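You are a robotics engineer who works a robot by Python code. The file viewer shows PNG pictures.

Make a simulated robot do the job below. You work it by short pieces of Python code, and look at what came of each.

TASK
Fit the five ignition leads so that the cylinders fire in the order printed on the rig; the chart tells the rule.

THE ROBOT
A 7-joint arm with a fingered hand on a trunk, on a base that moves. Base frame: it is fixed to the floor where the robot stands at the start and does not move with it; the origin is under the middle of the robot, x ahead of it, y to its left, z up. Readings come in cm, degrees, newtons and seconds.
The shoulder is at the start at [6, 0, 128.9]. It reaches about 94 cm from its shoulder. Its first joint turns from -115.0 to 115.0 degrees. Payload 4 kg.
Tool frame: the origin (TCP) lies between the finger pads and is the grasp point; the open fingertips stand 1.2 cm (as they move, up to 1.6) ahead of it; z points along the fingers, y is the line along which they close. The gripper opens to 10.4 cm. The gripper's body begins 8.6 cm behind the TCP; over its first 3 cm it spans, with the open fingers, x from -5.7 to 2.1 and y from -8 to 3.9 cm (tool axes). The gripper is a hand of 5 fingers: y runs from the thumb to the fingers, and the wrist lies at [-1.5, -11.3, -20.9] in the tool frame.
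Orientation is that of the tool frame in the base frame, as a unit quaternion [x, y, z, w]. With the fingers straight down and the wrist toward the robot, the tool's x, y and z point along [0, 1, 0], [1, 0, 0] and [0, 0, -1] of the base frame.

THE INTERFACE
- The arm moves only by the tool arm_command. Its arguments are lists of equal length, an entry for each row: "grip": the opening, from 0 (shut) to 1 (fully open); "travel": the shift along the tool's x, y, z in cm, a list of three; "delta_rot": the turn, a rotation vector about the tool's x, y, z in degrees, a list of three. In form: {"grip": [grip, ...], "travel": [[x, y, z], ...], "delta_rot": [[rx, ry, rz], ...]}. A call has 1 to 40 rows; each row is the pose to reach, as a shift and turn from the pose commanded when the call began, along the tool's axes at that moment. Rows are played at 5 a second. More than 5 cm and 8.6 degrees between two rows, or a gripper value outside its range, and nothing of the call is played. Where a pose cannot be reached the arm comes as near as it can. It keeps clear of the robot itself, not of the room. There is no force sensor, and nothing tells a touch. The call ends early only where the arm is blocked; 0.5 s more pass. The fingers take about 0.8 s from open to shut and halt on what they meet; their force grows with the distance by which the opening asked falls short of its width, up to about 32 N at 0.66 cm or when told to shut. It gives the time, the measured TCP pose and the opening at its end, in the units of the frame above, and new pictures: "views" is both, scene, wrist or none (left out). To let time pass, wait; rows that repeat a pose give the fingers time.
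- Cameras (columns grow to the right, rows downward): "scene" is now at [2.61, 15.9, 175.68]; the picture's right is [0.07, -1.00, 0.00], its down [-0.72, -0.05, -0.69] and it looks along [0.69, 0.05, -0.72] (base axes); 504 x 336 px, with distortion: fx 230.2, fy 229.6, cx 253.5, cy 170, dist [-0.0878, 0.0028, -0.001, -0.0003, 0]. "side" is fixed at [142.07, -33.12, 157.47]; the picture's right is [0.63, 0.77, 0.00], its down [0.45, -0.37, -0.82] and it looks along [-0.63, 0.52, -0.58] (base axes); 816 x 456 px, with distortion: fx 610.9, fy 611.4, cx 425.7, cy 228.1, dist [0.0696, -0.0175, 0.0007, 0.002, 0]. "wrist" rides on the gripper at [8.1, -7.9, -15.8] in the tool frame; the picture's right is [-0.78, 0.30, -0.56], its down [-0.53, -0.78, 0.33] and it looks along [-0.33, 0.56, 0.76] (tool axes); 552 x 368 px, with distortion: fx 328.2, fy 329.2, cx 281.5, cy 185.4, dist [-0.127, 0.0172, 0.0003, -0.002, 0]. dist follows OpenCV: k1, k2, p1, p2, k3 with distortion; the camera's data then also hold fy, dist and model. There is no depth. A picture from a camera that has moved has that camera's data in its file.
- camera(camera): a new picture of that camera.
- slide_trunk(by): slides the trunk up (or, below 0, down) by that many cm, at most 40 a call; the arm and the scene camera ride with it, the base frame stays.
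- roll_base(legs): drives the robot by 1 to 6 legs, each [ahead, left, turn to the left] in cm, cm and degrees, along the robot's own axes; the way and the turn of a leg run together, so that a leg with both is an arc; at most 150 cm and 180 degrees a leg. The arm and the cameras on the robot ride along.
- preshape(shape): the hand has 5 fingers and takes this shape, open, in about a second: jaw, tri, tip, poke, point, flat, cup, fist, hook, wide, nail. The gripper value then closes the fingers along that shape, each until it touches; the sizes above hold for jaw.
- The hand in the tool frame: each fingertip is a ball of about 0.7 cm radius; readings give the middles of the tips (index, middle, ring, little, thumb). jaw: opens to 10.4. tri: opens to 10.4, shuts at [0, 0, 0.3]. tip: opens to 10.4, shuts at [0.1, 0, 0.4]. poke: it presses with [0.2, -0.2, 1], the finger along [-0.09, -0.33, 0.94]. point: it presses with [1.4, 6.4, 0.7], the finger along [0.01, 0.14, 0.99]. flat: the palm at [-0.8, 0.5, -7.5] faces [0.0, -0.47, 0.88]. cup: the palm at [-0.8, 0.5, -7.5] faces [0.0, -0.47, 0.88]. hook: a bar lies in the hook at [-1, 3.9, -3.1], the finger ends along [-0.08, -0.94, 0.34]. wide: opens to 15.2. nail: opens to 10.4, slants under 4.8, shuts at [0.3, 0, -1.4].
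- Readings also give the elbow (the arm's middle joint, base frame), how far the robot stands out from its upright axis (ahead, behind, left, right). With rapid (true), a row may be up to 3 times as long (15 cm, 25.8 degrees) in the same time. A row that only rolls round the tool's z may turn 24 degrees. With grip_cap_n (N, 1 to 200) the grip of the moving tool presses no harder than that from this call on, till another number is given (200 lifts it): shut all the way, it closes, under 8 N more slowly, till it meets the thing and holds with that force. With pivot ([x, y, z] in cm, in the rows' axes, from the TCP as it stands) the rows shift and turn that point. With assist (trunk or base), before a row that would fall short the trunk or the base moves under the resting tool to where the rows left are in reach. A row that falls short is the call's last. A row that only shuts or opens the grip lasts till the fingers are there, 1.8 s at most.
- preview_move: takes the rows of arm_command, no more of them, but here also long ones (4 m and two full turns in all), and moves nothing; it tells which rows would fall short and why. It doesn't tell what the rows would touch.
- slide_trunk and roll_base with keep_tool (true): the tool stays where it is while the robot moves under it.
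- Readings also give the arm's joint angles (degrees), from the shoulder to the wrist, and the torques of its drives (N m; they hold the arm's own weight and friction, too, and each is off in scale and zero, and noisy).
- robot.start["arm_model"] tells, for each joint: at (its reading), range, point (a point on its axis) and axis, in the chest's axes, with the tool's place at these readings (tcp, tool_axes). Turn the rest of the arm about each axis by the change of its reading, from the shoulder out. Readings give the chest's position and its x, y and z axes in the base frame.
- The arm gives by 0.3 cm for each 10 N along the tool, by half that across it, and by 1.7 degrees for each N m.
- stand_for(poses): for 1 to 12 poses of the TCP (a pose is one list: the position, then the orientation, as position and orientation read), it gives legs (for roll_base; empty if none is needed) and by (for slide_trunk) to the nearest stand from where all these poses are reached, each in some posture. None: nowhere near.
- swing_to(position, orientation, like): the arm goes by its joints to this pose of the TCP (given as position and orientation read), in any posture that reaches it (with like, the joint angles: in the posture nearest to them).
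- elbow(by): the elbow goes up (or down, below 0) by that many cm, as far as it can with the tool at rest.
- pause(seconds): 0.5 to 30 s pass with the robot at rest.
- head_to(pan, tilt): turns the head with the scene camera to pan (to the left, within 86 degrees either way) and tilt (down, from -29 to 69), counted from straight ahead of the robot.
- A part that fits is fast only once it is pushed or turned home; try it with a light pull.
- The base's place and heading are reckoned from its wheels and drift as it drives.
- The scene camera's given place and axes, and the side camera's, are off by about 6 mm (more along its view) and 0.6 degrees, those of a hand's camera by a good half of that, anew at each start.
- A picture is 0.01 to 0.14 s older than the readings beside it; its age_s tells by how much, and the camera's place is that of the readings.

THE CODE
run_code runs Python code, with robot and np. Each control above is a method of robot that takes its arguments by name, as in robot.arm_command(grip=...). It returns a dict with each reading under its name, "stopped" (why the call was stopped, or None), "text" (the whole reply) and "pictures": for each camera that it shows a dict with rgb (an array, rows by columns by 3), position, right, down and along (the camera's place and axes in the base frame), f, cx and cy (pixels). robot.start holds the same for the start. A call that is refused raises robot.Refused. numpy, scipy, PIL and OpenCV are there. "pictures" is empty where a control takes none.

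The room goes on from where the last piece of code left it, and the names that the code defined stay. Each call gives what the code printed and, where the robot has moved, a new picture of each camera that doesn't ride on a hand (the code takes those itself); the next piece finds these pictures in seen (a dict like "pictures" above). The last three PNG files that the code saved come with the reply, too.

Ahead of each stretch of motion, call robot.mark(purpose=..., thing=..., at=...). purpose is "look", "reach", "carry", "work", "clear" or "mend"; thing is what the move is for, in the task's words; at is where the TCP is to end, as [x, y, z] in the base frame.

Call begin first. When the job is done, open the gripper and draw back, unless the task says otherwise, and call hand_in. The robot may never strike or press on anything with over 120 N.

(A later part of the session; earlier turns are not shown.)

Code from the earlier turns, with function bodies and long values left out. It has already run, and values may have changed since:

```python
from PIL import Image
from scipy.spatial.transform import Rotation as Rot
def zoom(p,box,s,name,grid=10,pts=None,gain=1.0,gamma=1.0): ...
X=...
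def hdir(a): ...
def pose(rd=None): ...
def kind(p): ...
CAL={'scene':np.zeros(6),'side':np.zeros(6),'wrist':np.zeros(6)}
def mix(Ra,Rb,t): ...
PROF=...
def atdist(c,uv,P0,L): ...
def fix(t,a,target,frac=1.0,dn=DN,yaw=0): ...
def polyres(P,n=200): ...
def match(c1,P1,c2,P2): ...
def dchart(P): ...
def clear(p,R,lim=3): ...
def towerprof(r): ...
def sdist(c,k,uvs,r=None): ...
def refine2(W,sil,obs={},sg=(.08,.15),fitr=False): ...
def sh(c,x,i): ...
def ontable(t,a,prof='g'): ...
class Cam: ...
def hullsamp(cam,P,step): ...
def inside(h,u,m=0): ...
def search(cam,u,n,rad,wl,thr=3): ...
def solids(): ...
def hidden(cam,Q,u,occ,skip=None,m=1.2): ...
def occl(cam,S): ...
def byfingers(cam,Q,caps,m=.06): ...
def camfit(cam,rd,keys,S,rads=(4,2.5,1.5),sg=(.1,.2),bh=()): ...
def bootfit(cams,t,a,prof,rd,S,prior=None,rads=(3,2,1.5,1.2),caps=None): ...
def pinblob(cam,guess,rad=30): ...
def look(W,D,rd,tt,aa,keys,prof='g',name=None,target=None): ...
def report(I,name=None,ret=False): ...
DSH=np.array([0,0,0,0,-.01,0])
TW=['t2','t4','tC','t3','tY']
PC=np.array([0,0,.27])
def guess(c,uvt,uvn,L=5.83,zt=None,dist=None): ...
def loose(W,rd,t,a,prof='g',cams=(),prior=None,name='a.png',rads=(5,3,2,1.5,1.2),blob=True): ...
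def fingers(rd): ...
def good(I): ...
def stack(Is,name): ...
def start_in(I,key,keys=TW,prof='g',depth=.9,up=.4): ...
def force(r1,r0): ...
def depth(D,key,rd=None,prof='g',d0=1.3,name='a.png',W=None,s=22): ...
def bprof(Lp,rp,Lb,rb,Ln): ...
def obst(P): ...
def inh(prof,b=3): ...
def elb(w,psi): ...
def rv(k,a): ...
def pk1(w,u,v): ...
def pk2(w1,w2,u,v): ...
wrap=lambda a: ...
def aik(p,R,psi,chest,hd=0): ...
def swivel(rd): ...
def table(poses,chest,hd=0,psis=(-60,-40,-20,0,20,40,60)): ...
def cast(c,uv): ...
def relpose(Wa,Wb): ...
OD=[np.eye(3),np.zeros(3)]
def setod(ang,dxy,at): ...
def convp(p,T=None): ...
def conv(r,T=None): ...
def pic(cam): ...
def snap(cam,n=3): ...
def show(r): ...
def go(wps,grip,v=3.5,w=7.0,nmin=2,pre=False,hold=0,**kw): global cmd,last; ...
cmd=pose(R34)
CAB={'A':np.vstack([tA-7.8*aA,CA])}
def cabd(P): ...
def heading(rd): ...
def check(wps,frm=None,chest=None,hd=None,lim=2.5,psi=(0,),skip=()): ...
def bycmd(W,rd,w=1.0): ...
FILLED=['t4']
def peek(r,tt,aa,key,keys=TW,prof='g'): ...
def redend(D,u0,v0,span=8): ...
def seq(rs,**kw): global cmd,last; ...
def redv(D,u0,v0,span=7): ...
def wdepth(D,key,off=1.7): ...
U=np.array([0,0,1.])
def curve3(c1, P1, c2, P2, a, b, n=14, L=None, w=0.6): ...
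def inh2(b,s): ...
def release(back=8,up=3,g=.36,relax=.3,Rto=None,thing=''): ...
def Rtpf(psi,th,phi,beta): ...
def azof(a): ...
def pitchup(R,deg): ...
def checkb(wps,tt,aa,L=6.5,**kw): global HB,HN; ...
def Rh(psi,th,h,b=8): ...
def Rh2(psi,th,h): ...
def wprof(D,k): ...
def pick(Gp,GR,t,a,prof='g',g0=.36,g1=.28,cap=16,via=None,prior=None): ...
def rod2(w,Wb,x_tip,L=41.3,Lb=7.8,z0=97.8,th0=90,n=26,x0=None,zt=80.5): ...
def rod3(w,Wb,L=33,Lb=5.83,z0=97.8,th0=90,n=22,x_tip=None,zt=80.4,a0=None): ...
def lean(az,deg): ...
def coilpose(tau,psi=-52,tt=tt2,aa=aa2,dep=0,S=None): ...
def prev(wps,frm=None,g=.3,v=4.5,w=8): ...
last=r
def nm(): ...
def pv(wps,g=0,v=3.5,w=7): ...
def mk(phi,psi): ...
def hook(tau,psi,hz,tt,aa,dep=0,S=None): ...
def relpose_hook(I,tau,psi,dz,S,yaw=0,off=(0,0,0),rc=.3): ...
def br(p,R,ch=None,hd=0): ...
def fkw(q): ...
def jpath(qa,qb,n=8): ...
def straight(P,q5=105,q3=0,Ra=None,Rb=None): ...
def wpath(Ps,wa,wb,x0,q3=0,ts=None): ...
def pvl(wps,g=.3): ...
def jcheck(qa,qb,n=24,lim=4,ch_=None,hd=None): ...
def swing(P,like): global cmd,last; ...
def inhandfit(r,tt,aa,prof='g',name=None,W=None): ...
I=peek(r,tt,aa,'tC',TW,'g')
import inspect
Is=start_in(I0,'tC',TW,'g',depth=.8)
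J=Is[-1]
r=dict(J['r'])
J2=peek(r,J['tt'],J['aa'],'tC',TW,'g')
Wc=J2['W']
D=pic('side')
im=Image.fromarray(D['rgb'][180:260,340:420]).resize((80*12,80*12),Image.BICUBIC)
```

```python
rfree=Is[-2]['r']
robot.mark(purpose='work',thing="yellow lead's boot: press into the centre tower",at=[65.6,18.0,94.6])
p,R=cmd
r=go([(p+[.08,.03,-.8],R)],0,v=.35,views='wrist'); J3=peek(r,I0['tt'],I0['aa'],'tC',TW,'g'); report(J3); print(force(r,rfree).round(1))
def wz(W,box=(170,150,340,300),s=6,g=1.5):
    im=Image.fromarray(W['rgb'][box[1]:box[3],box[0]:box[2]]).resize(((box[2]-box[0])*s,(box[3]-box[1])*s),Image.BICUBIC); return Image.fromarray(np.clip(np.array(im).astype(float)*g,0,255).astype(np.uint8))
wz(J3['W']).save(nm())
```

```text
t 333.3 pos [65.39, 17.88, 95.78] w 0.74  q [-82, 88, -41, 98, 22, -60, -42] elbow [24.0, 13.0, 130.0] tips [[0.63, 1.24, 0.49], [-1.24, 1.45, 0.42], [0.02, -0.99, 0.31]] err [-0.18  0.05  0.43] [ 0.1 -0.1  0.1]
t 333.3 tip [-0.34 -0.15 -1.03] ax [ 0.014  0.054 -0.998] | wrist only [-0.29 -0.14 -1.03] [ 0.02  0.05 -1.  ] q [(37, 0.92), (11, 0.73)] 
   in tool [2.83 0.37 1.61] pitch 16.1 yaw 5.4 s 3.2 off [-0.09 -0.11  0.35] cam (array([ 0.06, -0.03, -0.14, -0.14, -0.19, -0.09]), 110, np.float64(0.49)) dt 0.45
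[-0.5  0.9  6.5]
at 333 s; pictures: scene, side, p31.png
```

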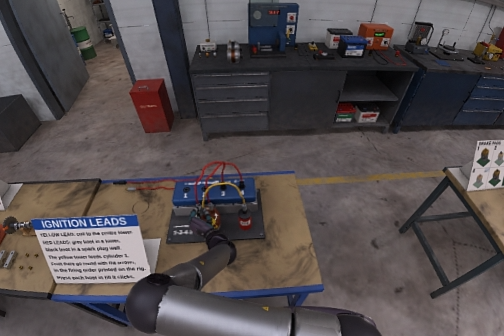

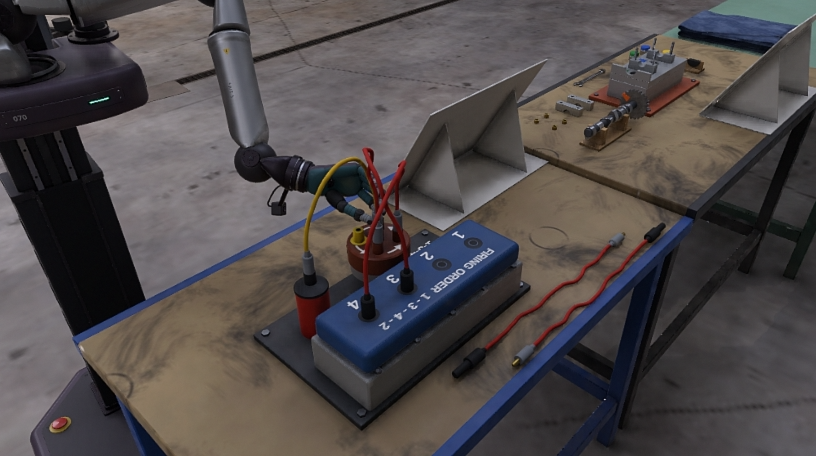

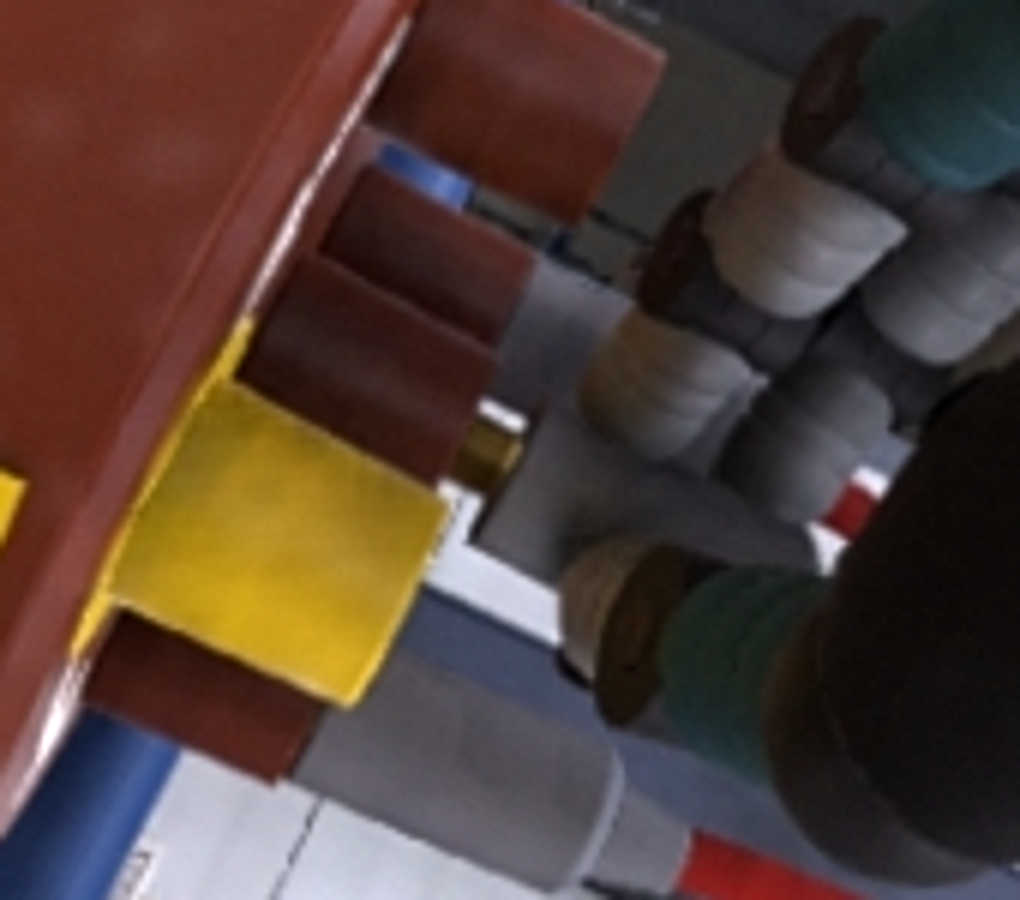

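```python
p,R=cmd; print('PC',PC,'pitch',np.degrees(np.arcsin(-R[2,2])))
tgt=np.r_[X['tC'][:2],X['tC'][2]-1.03+3.55]
bias=np.array([.0,.08,-.1])   # usual pose error here
pn=tgt-R@PC-bias; print(pn-p, pn-pose()[0])
p1=p+[0,0,.5]
r=seq([(p1,R,0),(p1,R,.24),((p1+pn)/2,R,.24),(pn,R,.24),(pn,R,.24),(pn,R,0)],grip_cap_n=20,views='wrist')
tt,aa=inh2(np.degrees(np.arcsin(-R[2,2])),3.55)
J4=peek(r,tt,aa,'tC',TW,'g'); report(J4); print(force(r,rfree).round(1)); wz(J4['W']).save(nm())
```

```text
PC [0.   0.   0.27] pitch 15.207423134375713
[0.60662703 0.37824734 0.83352037] [0.78418753 0.32945616 0.39874324]
t 336.2 pos [66.2, 18.07, 96.17] w 1.13  q [-81, 88, -41, 97, 20, -59, -42] elbow [25.0, 13.0, 130.0] tips [[0.64, 1.61, 0.45], [-1.06, 1.45, 0.43], [-0.01, -1.17, 0.27]] err [ 0.03 -0.14 -0.01] [-0.2  0.4 -0. ]
t 336.2 tip [-0.09 -0.01 -0.95] ax [ 0.001 -0.041 -0.999] | wrist only [-0.13  0.01 -0.97] [ 0.02 -0.01 -1.  ] q [(65, 0.83), (9, 0.78)] 
   in tool [3.33 0.3  1.04] pitch 15.4 yaw 0.2 s 3.5 off [ 0.07  0.1  -0.25] cam (array([-0.1 , -0.06,  0.03,  0.05,  0.1 , -0.06]), 115, np.float64(0.6)) dt 0.42
[-0.3 -2.   0.4]
at 336 s; pictures: scene, side, p32.png
```

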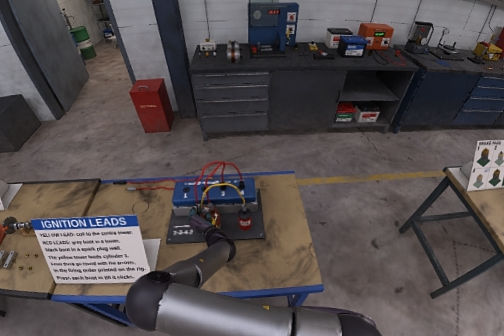

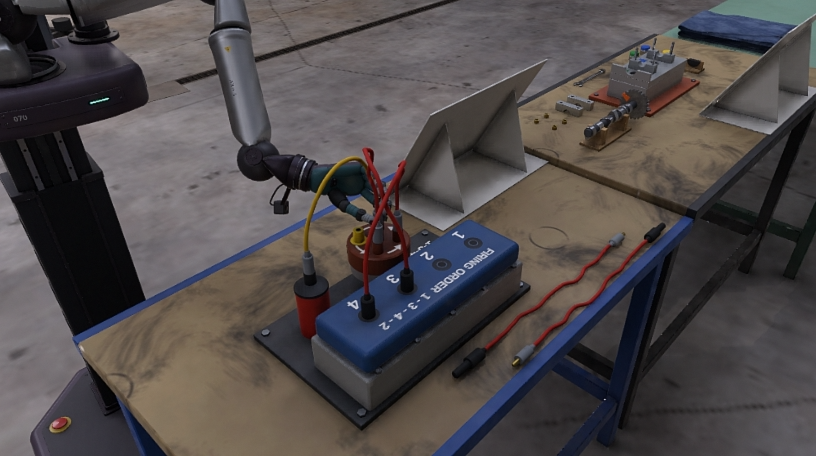

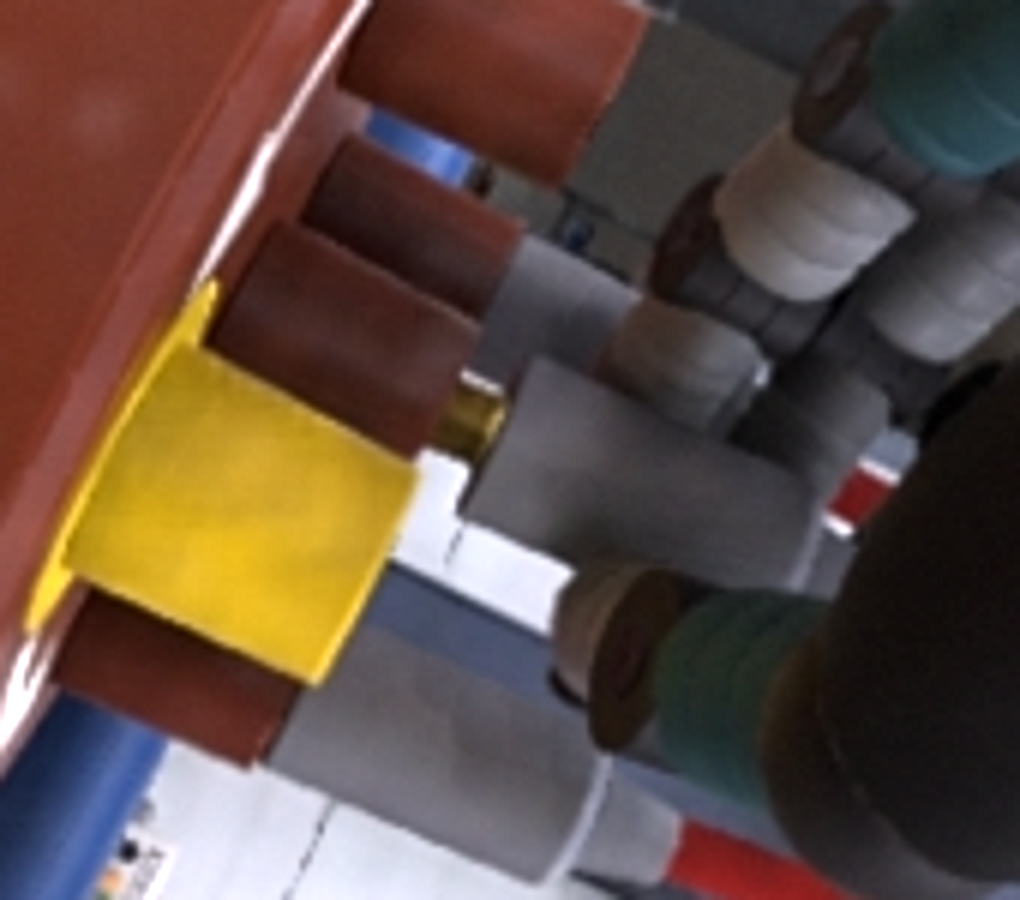

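```python
p,R=cmd; P0=p.copy()
r=go([(p+[.05,.08,-1.85],R)],0,v=.45,hold=1,views='wrist'); J5=peek(r,J4['tt'],J4['aa'],'tC',TW,'g'); report(J5); print(force(r,rfree).round(1)); wz(J5['W']).save(nm())
```

```text
t 338.1 pos [66.11, 18.4, 95.26] w 1.14  q [-80, 89, -40, 95, 22, -59, -43] elbow [25.0, 13.0, 129.0] tips [[0.55, 1.37, 0.31], [-1.06, 1.45, 0.43], [-0.72, -1.14, 0.22]] err [-0.11  0.11  0.93] [ 0.5 -0.5 -0.1]
t 338.1 tip [-0.39  0.07 -2.23] ax [ 0.02  -0.097 -0.995] | wrist only [-0.55 -0.12 -2.25] [ 0.03 -0.12 -0.99] q [(39, 0.64), (4, 0.5)] 
   in tool [3.36 0.11 0.96] pitch 15.9 yaw -3.3 s 3.87 off [ 0.12  0.2  -0.39] cam (array([ 0.04, -0.11, -0.12, -0.12, -0.03, -0.02]), 73, np.float64(0.35)) dt 0.35
[ 1.1 -4.1 17. ]
at 338 s; pictures: scene, side, p33.png
```

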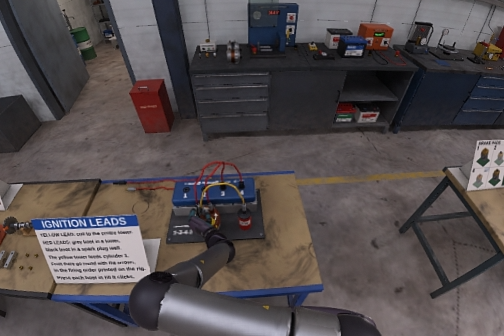

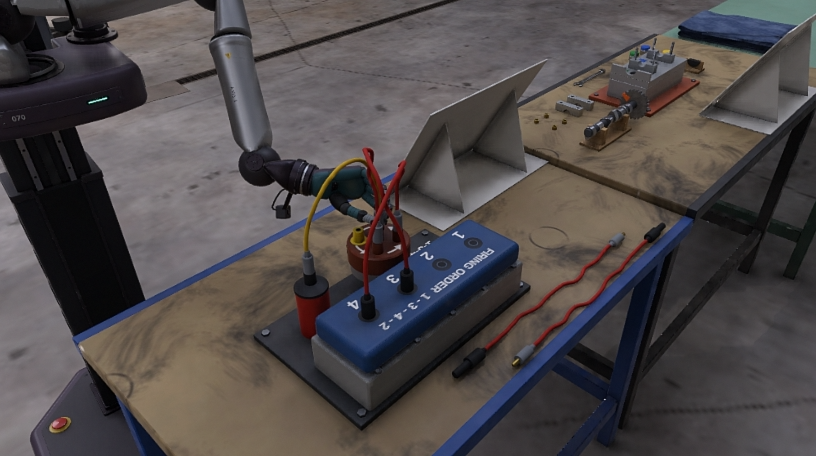

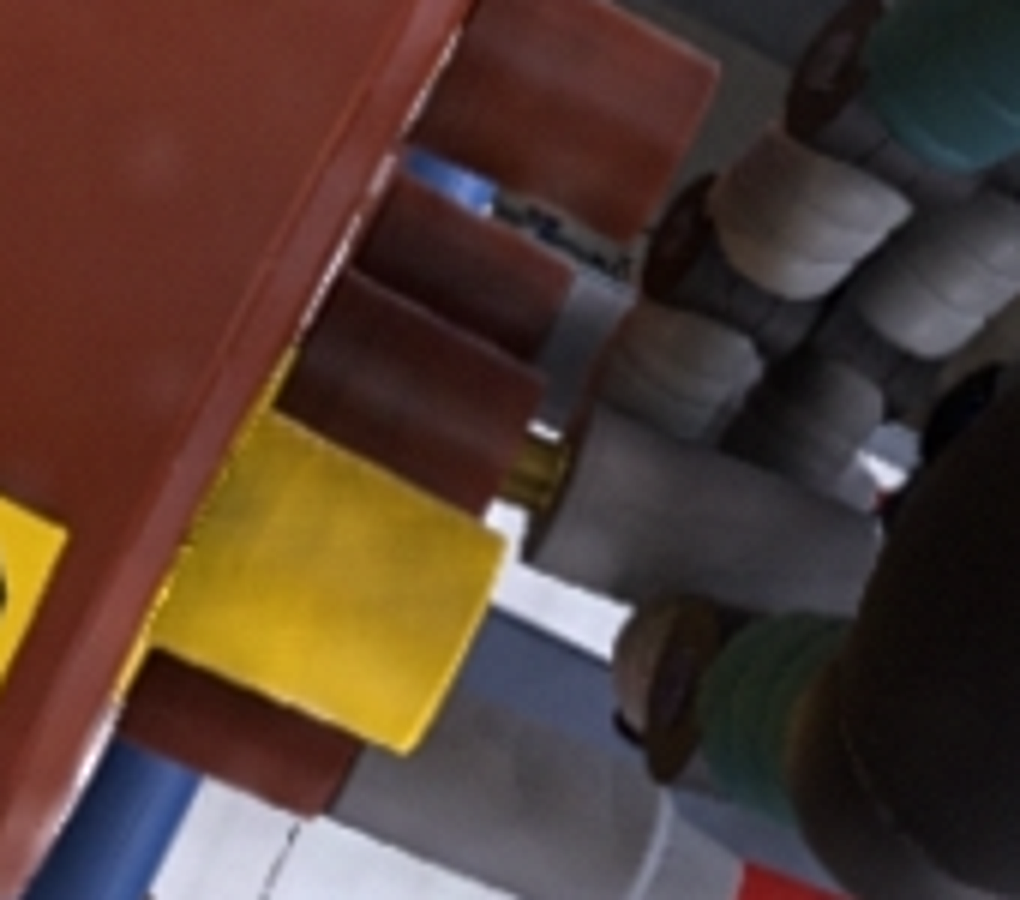

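```python
p,R=cmd; print(R.round(3))
h=azof(R[:,2]) if 'azof' in globals() else None; print(h)
pit=np.radians(12)
zz=hdir(3)*np.cos(pit)-U*np.sin(pit); yy=np.cross(U,hdir(3)); xx=np.cross(yy,zz); Rn=np.c_[xx,yy,zz]
Rn=Rot.from_rotvec(hdir(3)*np.radians(1.0)).as_matrix()@Rn   # top slightly toward -y
print(Rn.round(3), np.degrees(Rot.from_matrix(Rn@R.T).as_rotvec()).round(1))
G=np.array([-.05,.22,.3])
tgt=np.r_[X['tC'][:2],X['tC'][2]-1.1+4.25]
pn=tgt-Rn@G+[.03,0,.05]; print(pn,p,pose()[0])
```

```text
[[-0.26  -0.048  0.964]
 [-0.055  0.998  0.035]
 [-0.964 -0.044 -0.262]]
2.079203679600677
[[-0.209 -0.052  0.977]
 [ 0.006  0.998  0.055]
 [-0.978  0.017 -0.208]] [ 3.7 -3.   0.3]
[66.17266227 18.06310752 96.69754295] [66.22418753 18.28945616 94.32874324] [66.11 18.4  95.26]
at 338 s; pictures: none, as the robot has not moved
```

```python
p1=p+[0,-.15,1.0]
r=seq([((p+p1)/2,R,0),(p1,R,0),(p1,R,.26),((p1+pn)/2,mix(R,Rn,.5),.26),(pn,Rn,.26),(pn,Rn,.26),(pn,Rn,0)],grip_cap_n=20,views='wrist')
tt,aa=inh2(12,4.25); tt=tt+[0,.22,0]
J6=peek(r,tt,aa,'tC',TW,'g'); report(J6); print(force(r,rfree).round(1)); wz(J6['W']).save(nm())
```

```text
t 341.3 pos [66.22, 18.11, 96.74] w 0.86  q [-81, 89, -41, 97, 25, -64, -43] elbow [25.0, 13.0, 129.0] tips [[0.5, 1.32, 0.45], [-1.24, 0.98, 0.44], [0.04, -1.39, 0.23]] err [0.05 0.05 0.04] [-0.1 -0.  -0.1]
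t 341.3 tip [-0.32 -0.18 -1.04] ax [ 0.002  0.018 -1.   ] | wrist only [-0.34 -0.2  -1.05] [ 0.    0.02 -1.  ] q [(81, 0.9), (5, 0.6)] 
   in tool [4.2  0.   0.93] pitch 12.1 yaw -0.0 s 4.39 off [ 0.07  0.13 -0.32] cam (array([ 0.03,  0.01, -0.12, -0.05, -0.11, -0.05]), 115, np.float64(0.54)) dt 0.41
[0.1 0.  0.3]
at 341 s; pictures: scene, side, p34.png
```

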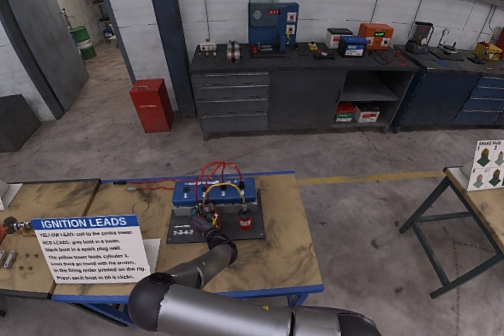

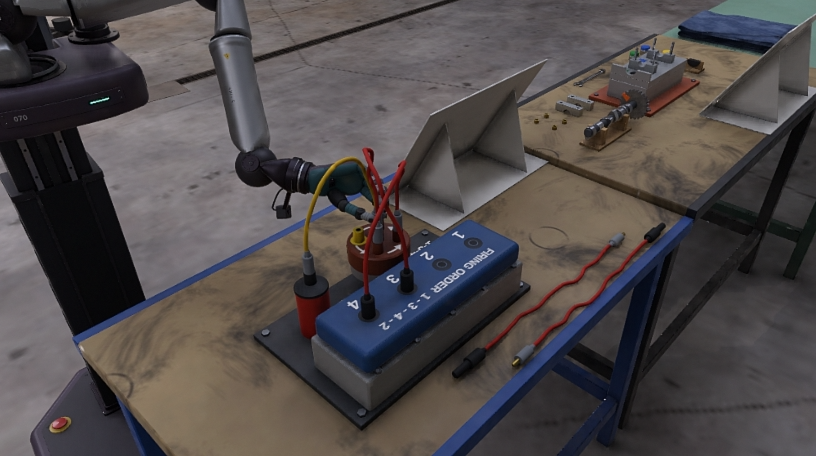

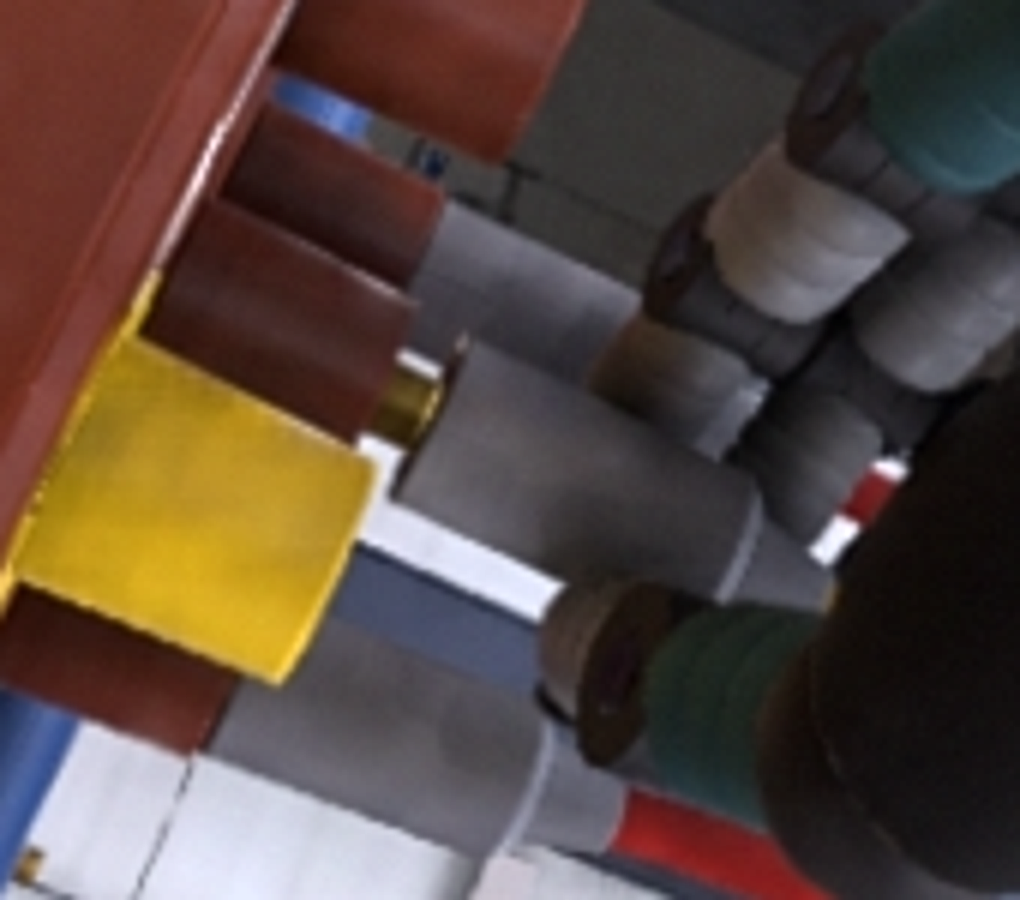

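```python
p,R=cmd; P0=p.copy(); r6=r
r=go([(p+[.12,-.08,-2.0],R)],0,v=.45,hold=1,views='wrist'); print(force(r,r6).round(1)); W7=r['pictures']['wrist']; wz(W7).save(nm())
```

```text
t 343.1 pos [66.16, 18.21, 95.83] w 0.66  q [-80, 92, -40, 94, 27, -64, -44] elbow [25.0, 13.0, 128.0] tips [[0.38, 1.17, 0.42], [-1.17, 1.11, 0.47], [-0.23, -1.33, 0.25]] err [-0.13  0.23  1.13] [ 0.6 -0.9 -0. ]
[ 1.1  0.1 21.3]
at 343 s; pictures: scene, side, p35.png
```

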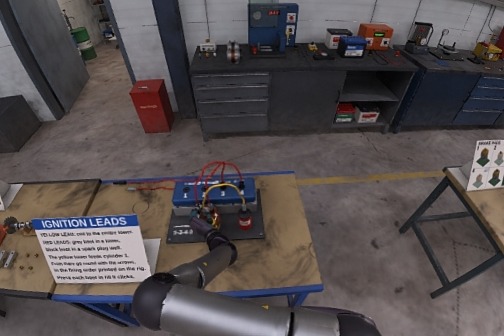

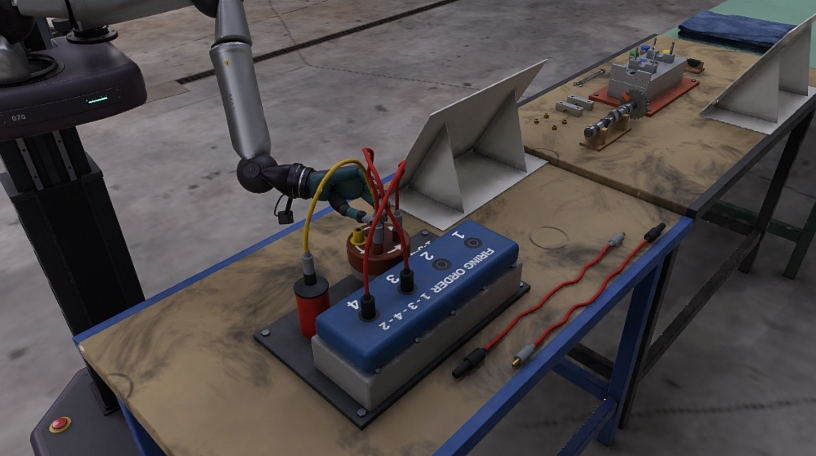

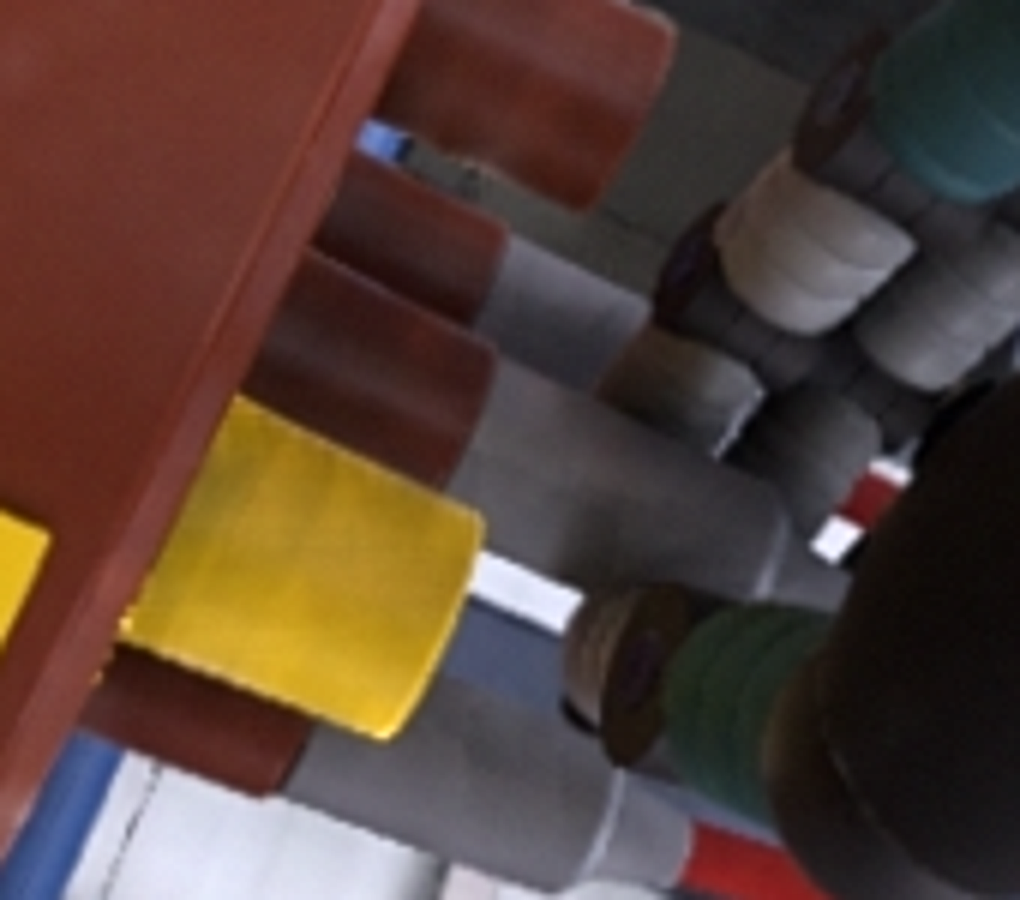

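```python
robot.mark(purpose='work',thing="yellow lead's boot: light pull to check",at=[66.2,18.1,96.2])
p,R=cmd
r=go([(p+[-.1,.06,1.8],R)],0,v=.6,hold=1,views='wrist',grip_cap_n=12); print(force(r,r6).round(1)); W8=r['pictures']['wrist']; wz(W8).save(nm())
```

```text
t 344.6 pos [66.18, 18.13, 96.22] w 0.47  q [-81, 90, -41, 96, 25, -63, -42] elbow [25.0, 13.0, 129.0] tips [[0.66, 1.17, 0.58], [-1.05, 0.98, 0.49], [0.04, -1.38, 0.32]] err [-0.01  0.09 -0.28] [-0.2  0.3 -0.1]
[ 0.   1.9 -5.2]
at 345 s; pictures: scene, side, p36.png
```

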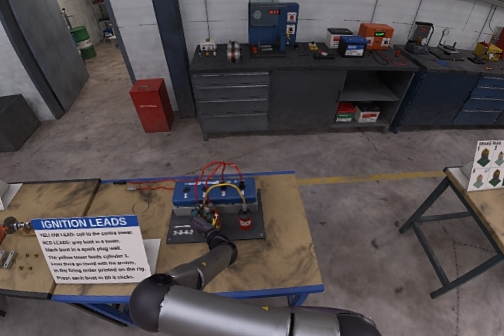

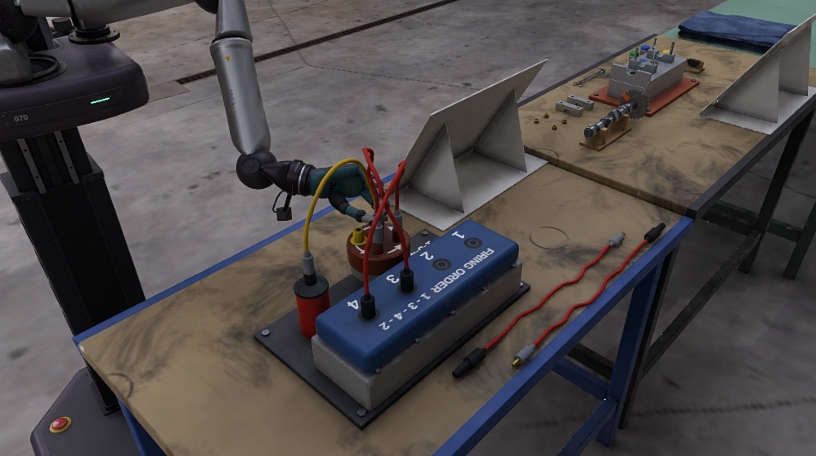

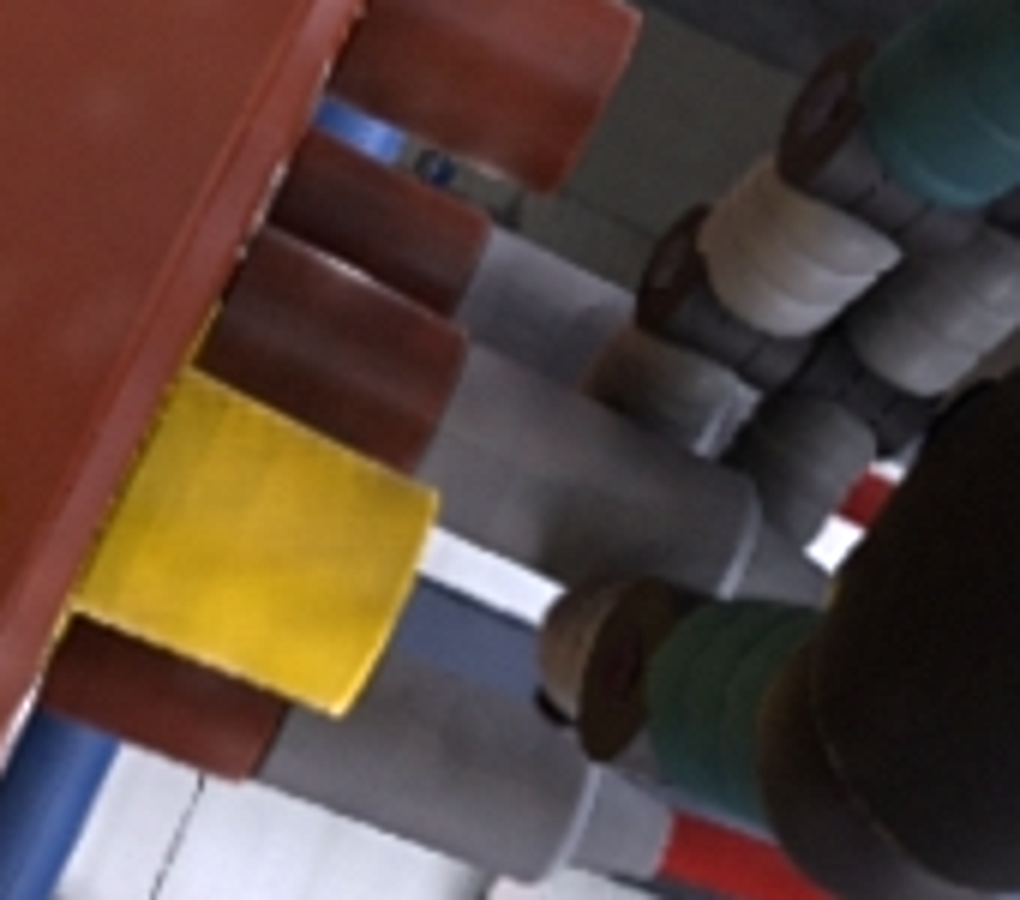

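```python
FILLED.append('tC')
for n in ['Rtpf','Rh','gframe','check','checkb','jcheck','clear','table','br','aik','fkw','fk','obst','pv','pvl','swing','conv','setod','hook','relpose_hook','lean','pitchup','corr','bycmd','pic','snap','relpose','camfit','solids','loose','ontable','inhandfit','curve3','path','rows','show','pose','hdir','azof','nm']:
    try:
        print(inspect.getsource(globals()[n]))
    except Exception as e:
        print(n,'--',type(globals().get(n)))
```

```text
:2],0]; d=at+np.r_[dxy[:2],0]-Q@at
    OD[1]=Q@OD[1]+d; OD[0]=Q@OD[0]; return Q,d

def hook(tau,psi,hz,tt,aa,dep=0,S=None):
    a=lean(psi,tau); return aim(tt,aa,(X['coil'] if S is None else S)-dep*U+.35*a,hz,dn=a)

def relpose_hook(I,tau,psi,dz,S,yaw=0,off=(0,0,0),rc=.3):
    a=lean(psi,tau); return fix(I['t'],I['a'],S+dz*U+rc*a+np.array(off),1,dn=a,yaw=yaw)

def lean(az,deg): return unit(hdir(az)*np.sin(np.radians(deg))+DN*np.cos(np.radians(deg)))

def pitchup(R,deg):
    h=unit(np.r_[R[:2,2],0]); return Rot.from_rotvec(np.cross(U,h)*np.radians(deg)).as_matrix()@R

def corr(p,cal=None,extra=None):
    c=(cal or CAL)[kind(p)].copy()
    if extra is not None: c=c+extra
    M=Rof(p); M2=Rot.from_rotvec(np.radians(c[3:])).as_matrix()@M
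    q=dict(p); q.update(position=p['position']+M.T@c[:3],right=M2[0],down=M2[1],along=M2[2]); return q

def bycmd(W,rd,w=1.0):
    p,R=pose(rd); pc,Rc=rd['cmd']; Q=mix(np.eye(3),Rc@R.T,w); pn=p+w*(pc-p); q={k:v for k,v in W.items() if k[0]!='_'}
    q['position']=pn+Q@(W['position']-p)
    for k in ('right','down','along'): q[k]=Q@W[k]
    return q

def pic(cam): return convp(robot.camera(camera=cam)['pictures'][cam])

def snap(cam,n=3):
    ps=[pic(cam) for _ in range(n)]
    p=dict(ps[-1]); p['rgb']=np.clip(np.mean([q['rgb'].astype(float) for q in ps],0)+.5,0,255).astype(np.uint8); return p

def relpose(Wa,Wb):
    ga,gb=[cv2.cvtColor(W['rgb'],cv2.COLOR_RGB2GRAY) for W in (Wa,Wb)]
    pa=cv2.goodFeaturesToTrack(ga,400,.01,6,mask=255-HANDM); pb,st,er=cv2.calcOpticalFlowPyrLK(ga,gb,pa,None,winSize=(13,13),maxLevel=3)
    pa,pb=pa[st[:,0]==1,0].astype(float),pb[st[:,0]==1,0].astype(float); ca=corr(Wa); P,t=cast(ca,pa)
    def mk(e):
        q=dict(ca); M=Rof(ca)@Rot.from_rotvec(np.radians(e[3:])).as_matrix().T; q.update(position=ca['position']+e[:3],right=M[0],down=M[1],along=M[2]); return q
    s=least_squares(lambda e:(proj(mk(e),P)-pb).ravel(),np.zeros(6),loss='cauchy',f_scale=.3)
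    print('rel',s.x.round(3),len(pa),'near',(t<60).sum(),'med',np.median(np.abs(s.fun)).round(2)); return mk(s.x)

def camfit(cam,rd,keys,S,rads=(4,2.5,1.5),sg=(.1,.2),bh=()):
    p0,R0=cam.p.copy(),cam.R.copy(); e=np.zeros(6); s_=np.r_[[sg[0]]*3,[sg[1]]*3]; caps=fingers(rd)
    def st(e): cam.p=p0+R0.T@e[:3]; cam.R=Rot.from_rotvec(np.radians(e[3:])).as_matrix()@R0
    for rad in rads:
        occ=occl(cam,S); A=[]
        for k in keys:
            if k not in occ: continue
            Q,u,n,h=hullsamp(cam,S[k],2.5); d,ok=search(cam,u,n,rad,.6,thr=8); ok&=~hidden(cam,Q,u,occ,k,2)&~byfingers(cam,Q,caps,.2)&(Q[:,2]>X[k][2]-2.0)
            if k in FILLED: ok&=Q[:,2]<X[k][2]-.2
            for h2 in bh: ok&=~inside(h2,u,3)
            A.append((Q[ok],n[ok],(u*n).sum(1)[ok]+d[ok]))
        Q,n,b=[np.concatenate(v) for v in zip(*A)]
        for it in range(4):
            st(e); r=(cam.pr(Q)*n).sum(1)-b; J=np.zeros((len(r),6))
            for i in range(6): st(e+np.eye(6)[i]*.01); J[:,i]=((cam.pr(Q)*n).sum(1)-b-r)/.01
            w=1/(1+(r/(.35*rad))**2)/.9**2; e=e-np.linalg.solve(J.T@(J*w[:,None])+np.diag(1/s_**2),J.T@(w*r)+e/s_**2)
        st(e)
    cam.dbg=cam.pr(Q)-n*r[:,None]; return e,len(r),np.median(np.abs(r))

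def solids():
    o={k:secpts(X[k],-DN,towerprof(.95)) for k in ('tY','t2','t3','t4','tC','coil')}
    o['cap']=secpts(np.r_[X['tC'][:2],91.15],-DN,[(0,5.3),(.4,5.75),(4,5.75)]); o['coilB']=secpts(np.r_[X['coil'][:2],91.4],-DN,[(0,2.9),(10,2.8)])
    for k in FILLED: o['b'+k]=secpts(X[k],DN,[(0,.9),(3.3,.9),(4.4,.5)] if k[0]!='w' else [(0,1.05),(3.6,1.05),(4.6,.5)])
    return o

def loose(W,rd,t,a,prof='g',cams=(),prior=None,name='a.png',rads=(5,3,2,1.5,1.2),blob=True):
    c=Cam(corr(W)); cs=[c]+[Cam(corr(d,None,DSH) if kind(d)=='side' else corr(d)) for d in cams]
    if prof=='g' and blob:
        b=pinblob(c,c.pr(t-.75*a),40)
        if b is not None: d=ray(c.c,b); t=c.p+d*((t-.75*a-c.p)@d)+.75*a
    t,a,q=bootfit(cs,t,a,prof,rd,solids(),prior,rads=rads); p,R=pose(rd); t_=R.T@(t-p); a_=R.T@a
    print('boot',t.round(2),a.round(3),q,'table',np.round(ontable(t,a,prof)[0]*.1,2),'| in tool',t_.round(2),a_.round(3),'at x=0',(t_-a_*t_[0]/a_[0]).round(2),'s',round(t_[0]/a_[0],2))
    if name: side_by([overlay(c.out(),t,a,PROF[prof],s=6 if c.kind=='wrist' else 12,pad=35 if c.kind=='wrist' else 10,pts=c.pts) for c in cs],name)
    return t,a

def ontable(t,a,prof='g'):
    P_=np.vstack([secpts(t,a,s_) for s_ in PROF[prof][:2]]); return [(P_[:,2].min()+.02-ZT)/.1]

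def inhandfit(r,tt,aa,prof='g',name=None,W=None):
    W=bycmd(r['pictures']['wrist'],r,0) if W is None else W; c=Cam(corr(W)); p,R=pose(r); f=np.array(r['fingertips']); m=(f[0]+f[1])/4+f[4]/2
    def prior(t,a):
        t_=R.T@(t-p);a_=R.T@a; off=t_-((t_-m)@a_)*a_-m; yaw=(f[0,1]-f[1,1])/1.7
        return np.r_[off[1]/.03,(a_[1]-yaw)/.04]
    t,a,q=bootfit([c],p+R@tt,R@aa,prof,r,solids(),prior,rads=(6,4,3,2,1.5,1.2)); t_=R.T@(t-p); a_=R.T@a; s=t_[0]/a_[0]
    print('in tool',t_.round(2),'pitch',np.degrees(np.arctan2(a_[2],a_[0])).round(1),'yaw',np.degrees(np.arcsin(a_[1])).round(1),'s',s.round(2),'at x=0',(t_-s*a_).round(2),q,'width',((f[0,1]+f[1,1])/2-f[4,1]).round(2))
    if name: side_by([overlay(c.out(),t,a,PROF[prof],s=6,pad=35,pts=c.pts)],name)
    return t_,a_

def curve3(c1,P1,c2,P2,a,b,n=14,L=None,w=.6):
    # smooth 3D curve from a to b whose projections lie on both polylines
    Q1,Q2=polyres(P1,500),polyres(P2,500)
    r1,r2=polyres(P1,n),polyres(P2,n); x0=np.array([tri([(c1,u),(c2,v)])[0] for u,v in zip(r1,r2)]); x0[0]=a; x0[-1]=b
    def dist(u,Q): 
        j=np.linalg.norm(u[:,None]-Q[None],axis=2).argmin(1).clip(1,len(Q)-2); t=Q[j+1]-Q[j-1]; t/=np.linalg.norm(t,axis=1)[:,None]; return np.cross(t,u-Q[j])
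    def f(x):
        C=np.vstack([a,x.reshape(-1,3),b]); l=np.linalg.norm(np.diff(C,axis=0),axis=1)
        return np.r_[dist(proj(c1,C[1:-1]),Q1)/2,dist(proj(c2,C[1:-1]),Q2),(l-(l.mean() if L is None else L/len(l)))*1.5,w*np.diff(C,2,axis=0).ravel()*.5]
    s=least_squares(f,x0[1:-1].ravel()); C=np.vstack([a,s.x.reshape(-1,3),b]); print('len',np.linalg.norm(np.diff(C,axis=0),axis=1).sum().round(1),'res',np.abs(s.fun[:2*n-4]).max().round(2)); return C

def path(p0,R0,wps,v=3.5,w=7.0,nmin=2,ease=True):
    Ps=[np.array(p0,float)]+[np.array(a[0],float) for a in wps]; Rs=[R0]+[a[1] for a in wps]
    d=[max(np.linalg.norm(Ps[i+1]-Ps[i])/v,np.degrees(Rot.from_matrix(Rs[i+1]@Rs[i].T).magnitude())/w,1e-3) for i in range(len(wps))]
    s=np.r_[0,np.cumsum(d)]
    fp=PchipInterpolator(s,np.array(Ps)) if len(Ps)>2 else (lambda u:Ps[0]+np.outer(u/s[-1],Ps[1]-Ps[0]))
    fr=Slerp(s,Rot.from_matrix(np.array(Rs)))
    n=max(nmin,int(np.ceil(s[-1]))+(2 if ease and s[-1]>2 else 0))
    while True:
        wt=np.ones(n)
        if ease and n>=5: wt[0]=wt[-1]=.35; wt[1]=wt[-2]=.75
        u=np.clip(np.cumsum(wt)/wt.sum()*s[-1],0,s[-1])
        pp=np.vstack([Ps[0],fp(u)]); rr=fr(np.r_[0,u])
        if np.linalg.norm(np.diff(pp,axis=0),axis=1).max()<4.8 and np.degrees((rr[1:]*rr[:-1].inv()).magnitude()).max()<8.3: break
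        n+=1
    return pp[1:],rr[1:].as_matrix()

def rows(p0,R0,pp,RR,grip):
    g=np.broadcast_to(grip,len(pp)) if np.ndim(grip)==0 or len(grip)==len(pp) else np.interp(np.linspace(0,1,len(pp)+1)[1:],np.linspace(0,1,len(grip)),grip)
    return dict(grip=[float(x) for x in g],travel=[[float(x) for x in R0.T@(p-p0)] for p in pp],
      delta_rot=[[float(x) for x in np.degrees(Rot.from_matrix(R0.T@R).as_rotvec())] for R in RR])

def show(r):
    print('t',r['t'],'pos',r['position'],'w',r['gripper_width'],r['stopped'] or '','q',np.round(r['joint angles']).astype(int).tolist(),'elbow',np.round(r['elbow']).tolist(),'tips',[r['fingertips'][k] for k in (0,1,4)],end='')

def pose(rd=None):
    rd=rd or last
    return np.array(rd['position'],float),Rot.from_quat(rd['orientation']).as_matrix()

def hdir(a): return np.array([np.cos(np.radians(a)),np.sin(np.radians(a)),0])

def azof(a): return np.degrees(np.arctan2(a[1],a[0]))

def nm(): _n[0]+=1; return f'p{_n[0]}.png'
at 345 s; pictures: none, as the robot has not moved
```

```python
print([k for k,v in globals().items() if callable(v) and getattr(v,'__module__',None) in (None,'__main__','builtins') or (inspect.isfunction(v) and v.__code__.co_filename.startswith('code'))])
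print(robot.start['arm_model'])
print({k:v for k,v in last.items() if k not in('pictures','text','cmd')})
print(OD, DSH, CAL)
print({k:np.round(v,1).tolist() for k,v in CAB.items()})
```

```text
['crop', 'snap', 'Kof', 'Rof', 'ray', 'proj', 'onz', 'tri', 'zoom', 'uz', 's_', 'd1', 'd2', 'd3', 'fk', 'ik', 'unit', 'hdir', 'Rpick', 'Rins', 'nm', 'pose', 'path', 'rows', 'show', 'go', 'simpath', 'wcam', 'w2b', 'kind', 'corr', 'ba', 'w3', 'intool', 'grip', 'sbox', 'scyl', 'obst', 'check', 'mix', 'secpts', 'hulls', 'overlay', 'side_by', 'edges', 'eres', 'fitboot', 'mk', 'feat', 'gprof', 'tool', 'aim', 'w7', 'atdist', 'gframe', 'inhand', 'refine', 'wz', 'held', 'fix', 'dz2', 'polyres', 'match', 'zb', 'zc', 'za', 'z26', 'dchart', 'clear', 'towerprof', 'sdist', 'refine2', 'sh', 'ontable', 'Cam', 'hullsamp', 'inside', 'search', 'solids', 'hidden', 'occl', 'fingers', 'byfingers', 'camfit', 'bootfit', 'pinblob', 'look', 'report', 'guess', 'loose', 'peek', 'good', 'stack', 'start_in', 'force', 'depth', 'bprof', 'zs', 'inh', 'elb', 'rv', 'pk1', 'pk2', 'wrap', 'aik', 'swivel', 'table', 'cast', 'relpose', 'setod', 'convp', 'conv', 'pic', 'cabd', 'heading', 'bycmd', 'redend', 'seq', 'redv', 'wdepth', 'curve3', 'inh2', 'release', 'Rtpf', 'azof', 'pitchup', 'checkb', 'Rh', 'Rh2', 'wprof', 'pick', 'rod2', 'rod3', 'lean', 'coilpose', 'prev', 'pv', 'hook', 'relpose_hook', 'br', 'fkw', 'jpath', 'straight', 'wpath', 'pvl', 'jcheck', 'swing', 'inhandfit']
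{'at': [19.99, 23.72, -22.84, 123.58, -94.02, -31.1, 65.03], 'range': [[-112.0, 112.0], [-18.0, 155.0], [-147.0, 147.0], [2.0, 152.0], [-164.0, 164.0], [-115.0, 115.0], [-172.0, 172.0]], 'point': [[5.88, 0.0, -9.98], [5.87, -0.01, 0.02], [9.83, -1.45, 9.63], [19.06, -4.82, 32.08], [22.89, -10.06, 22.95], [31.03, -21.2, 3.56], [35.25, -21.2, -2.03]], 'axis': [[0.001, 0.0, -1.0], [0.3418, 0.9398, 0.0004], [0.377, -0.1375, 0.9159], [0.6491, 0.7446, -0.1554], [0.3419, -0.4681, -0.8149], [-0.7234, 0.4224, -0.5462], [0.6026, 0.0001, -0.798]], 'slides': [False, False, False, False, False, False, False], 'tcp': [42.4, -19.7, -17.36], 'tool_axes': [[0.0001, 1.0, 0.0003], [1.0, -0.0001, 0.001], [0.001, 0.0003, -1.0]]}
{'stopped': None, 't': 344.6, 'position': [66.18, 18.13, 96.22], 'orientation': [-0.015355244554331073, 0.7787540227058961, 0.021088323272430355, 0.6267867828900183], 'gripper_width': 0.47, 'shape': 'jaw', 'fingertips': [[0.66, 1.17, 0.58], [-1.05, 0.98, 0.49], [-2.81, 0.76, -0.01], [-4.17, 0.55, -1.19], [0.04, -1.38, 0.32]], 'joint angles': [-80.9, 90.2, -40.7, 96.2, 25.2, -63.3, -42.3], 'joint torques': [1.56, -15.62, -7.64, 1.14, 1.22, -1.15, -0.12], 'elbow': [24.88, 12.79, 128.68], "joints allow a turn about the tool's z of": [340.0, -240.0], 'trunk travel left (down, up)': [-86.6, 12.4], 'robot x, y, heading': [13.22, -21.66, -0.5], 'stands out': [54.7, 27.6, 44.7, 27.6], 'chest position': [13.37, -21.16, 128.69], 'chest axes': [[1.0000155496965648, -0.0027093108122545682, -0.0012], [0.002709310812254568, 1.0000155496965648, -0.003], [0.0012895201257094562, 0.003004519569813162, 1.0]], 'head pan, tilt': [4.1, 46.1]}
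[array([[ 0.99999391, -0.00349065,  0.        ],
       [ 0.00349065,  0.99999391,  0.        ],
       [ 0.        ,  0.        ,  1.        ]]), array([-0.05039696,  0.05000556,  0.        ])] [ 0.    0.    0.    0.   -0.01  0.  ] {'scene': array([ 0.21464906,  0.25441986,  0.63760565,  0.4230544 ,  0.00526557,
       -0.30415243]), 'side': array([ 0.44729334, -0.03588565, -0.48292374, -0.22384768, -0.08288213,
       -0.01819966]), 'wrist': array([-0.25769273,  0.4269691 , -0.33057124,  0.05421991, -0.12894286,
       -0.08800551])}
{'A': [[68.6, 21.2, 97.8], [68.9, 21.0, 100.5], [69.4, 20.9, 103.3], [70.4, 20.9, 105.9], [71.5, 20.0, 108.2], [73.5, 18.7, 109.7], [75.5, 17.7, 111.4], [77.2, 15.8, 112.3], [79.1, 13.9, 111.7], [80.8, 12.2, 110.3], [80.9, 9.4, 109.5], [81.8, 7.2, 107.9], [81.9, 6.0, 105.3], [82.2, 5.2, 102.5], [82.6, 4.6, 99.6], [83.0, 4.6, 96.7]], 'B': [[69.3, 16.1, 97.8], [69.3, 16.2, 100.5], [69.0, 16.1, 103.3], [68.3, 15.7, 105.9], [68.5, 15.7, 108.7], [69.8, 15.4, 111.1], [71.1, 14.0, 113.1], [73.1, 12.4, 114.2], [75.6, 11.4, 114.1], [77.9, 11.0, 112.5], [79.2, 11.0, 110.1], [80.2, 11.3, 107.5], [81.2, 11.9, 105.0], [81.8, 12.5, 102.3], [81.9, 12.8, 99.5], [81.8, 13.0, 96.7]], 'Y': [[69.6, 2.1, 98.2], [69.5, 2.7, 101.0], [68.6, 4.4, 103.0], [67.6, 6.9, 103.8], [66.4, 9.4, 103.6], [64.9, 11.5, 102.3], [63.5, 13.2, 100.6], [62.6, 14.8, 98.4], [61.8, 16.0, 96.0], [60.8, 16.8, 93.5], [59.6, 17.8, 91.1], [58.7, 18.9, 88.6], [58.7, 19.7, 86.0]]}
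at 345 s; pictures: none, as the robot has not moved
```

```python
D=snap('side',5); Sx=snap('scene',5)
zoom(D,(430,200,690,400),6,nm(),grid=10,gain=1.3)
zoom(Sx,(100,150,280,250),9,nm(),grid=10,gain=1.3)
print(PROF)
```

```text
{'g': [[(0, 0.2), (0.08, 0.3), (0.25, 0.37), (1.55, 0.37)], [(1.55, 0.84), (1.6, 0.875), (4.72, 0.875), (4.8, 0.8)], [(4.8, 0.57), (5.83, 0.4)]], 'b': [[(0, np.float64(0.39170714396259465)), (0.1, np.float64(0.5549184539470091)), (0.28, np.float64(0.6528452399376578)), (np.float64(3.5195153259339773), np.float64(0.6528452399376578))], [(np.float64(3.5195153259339773), np.float64(0.9996070907070562)), (np.float64(3.569515325933977), np.float64(1.0396070907070563)), (np.float64(6.66540273720344), np.float64(1.0396070907070563)), (np.float64(6.7654027372034395), np.float64(0.9396070907070563))], [(np.float64(6.7654027372034395), 0.57), (np.float64(7.79540273720344), 0.4)]]}
at 345 s; pictures: p37.png, p38.png
```

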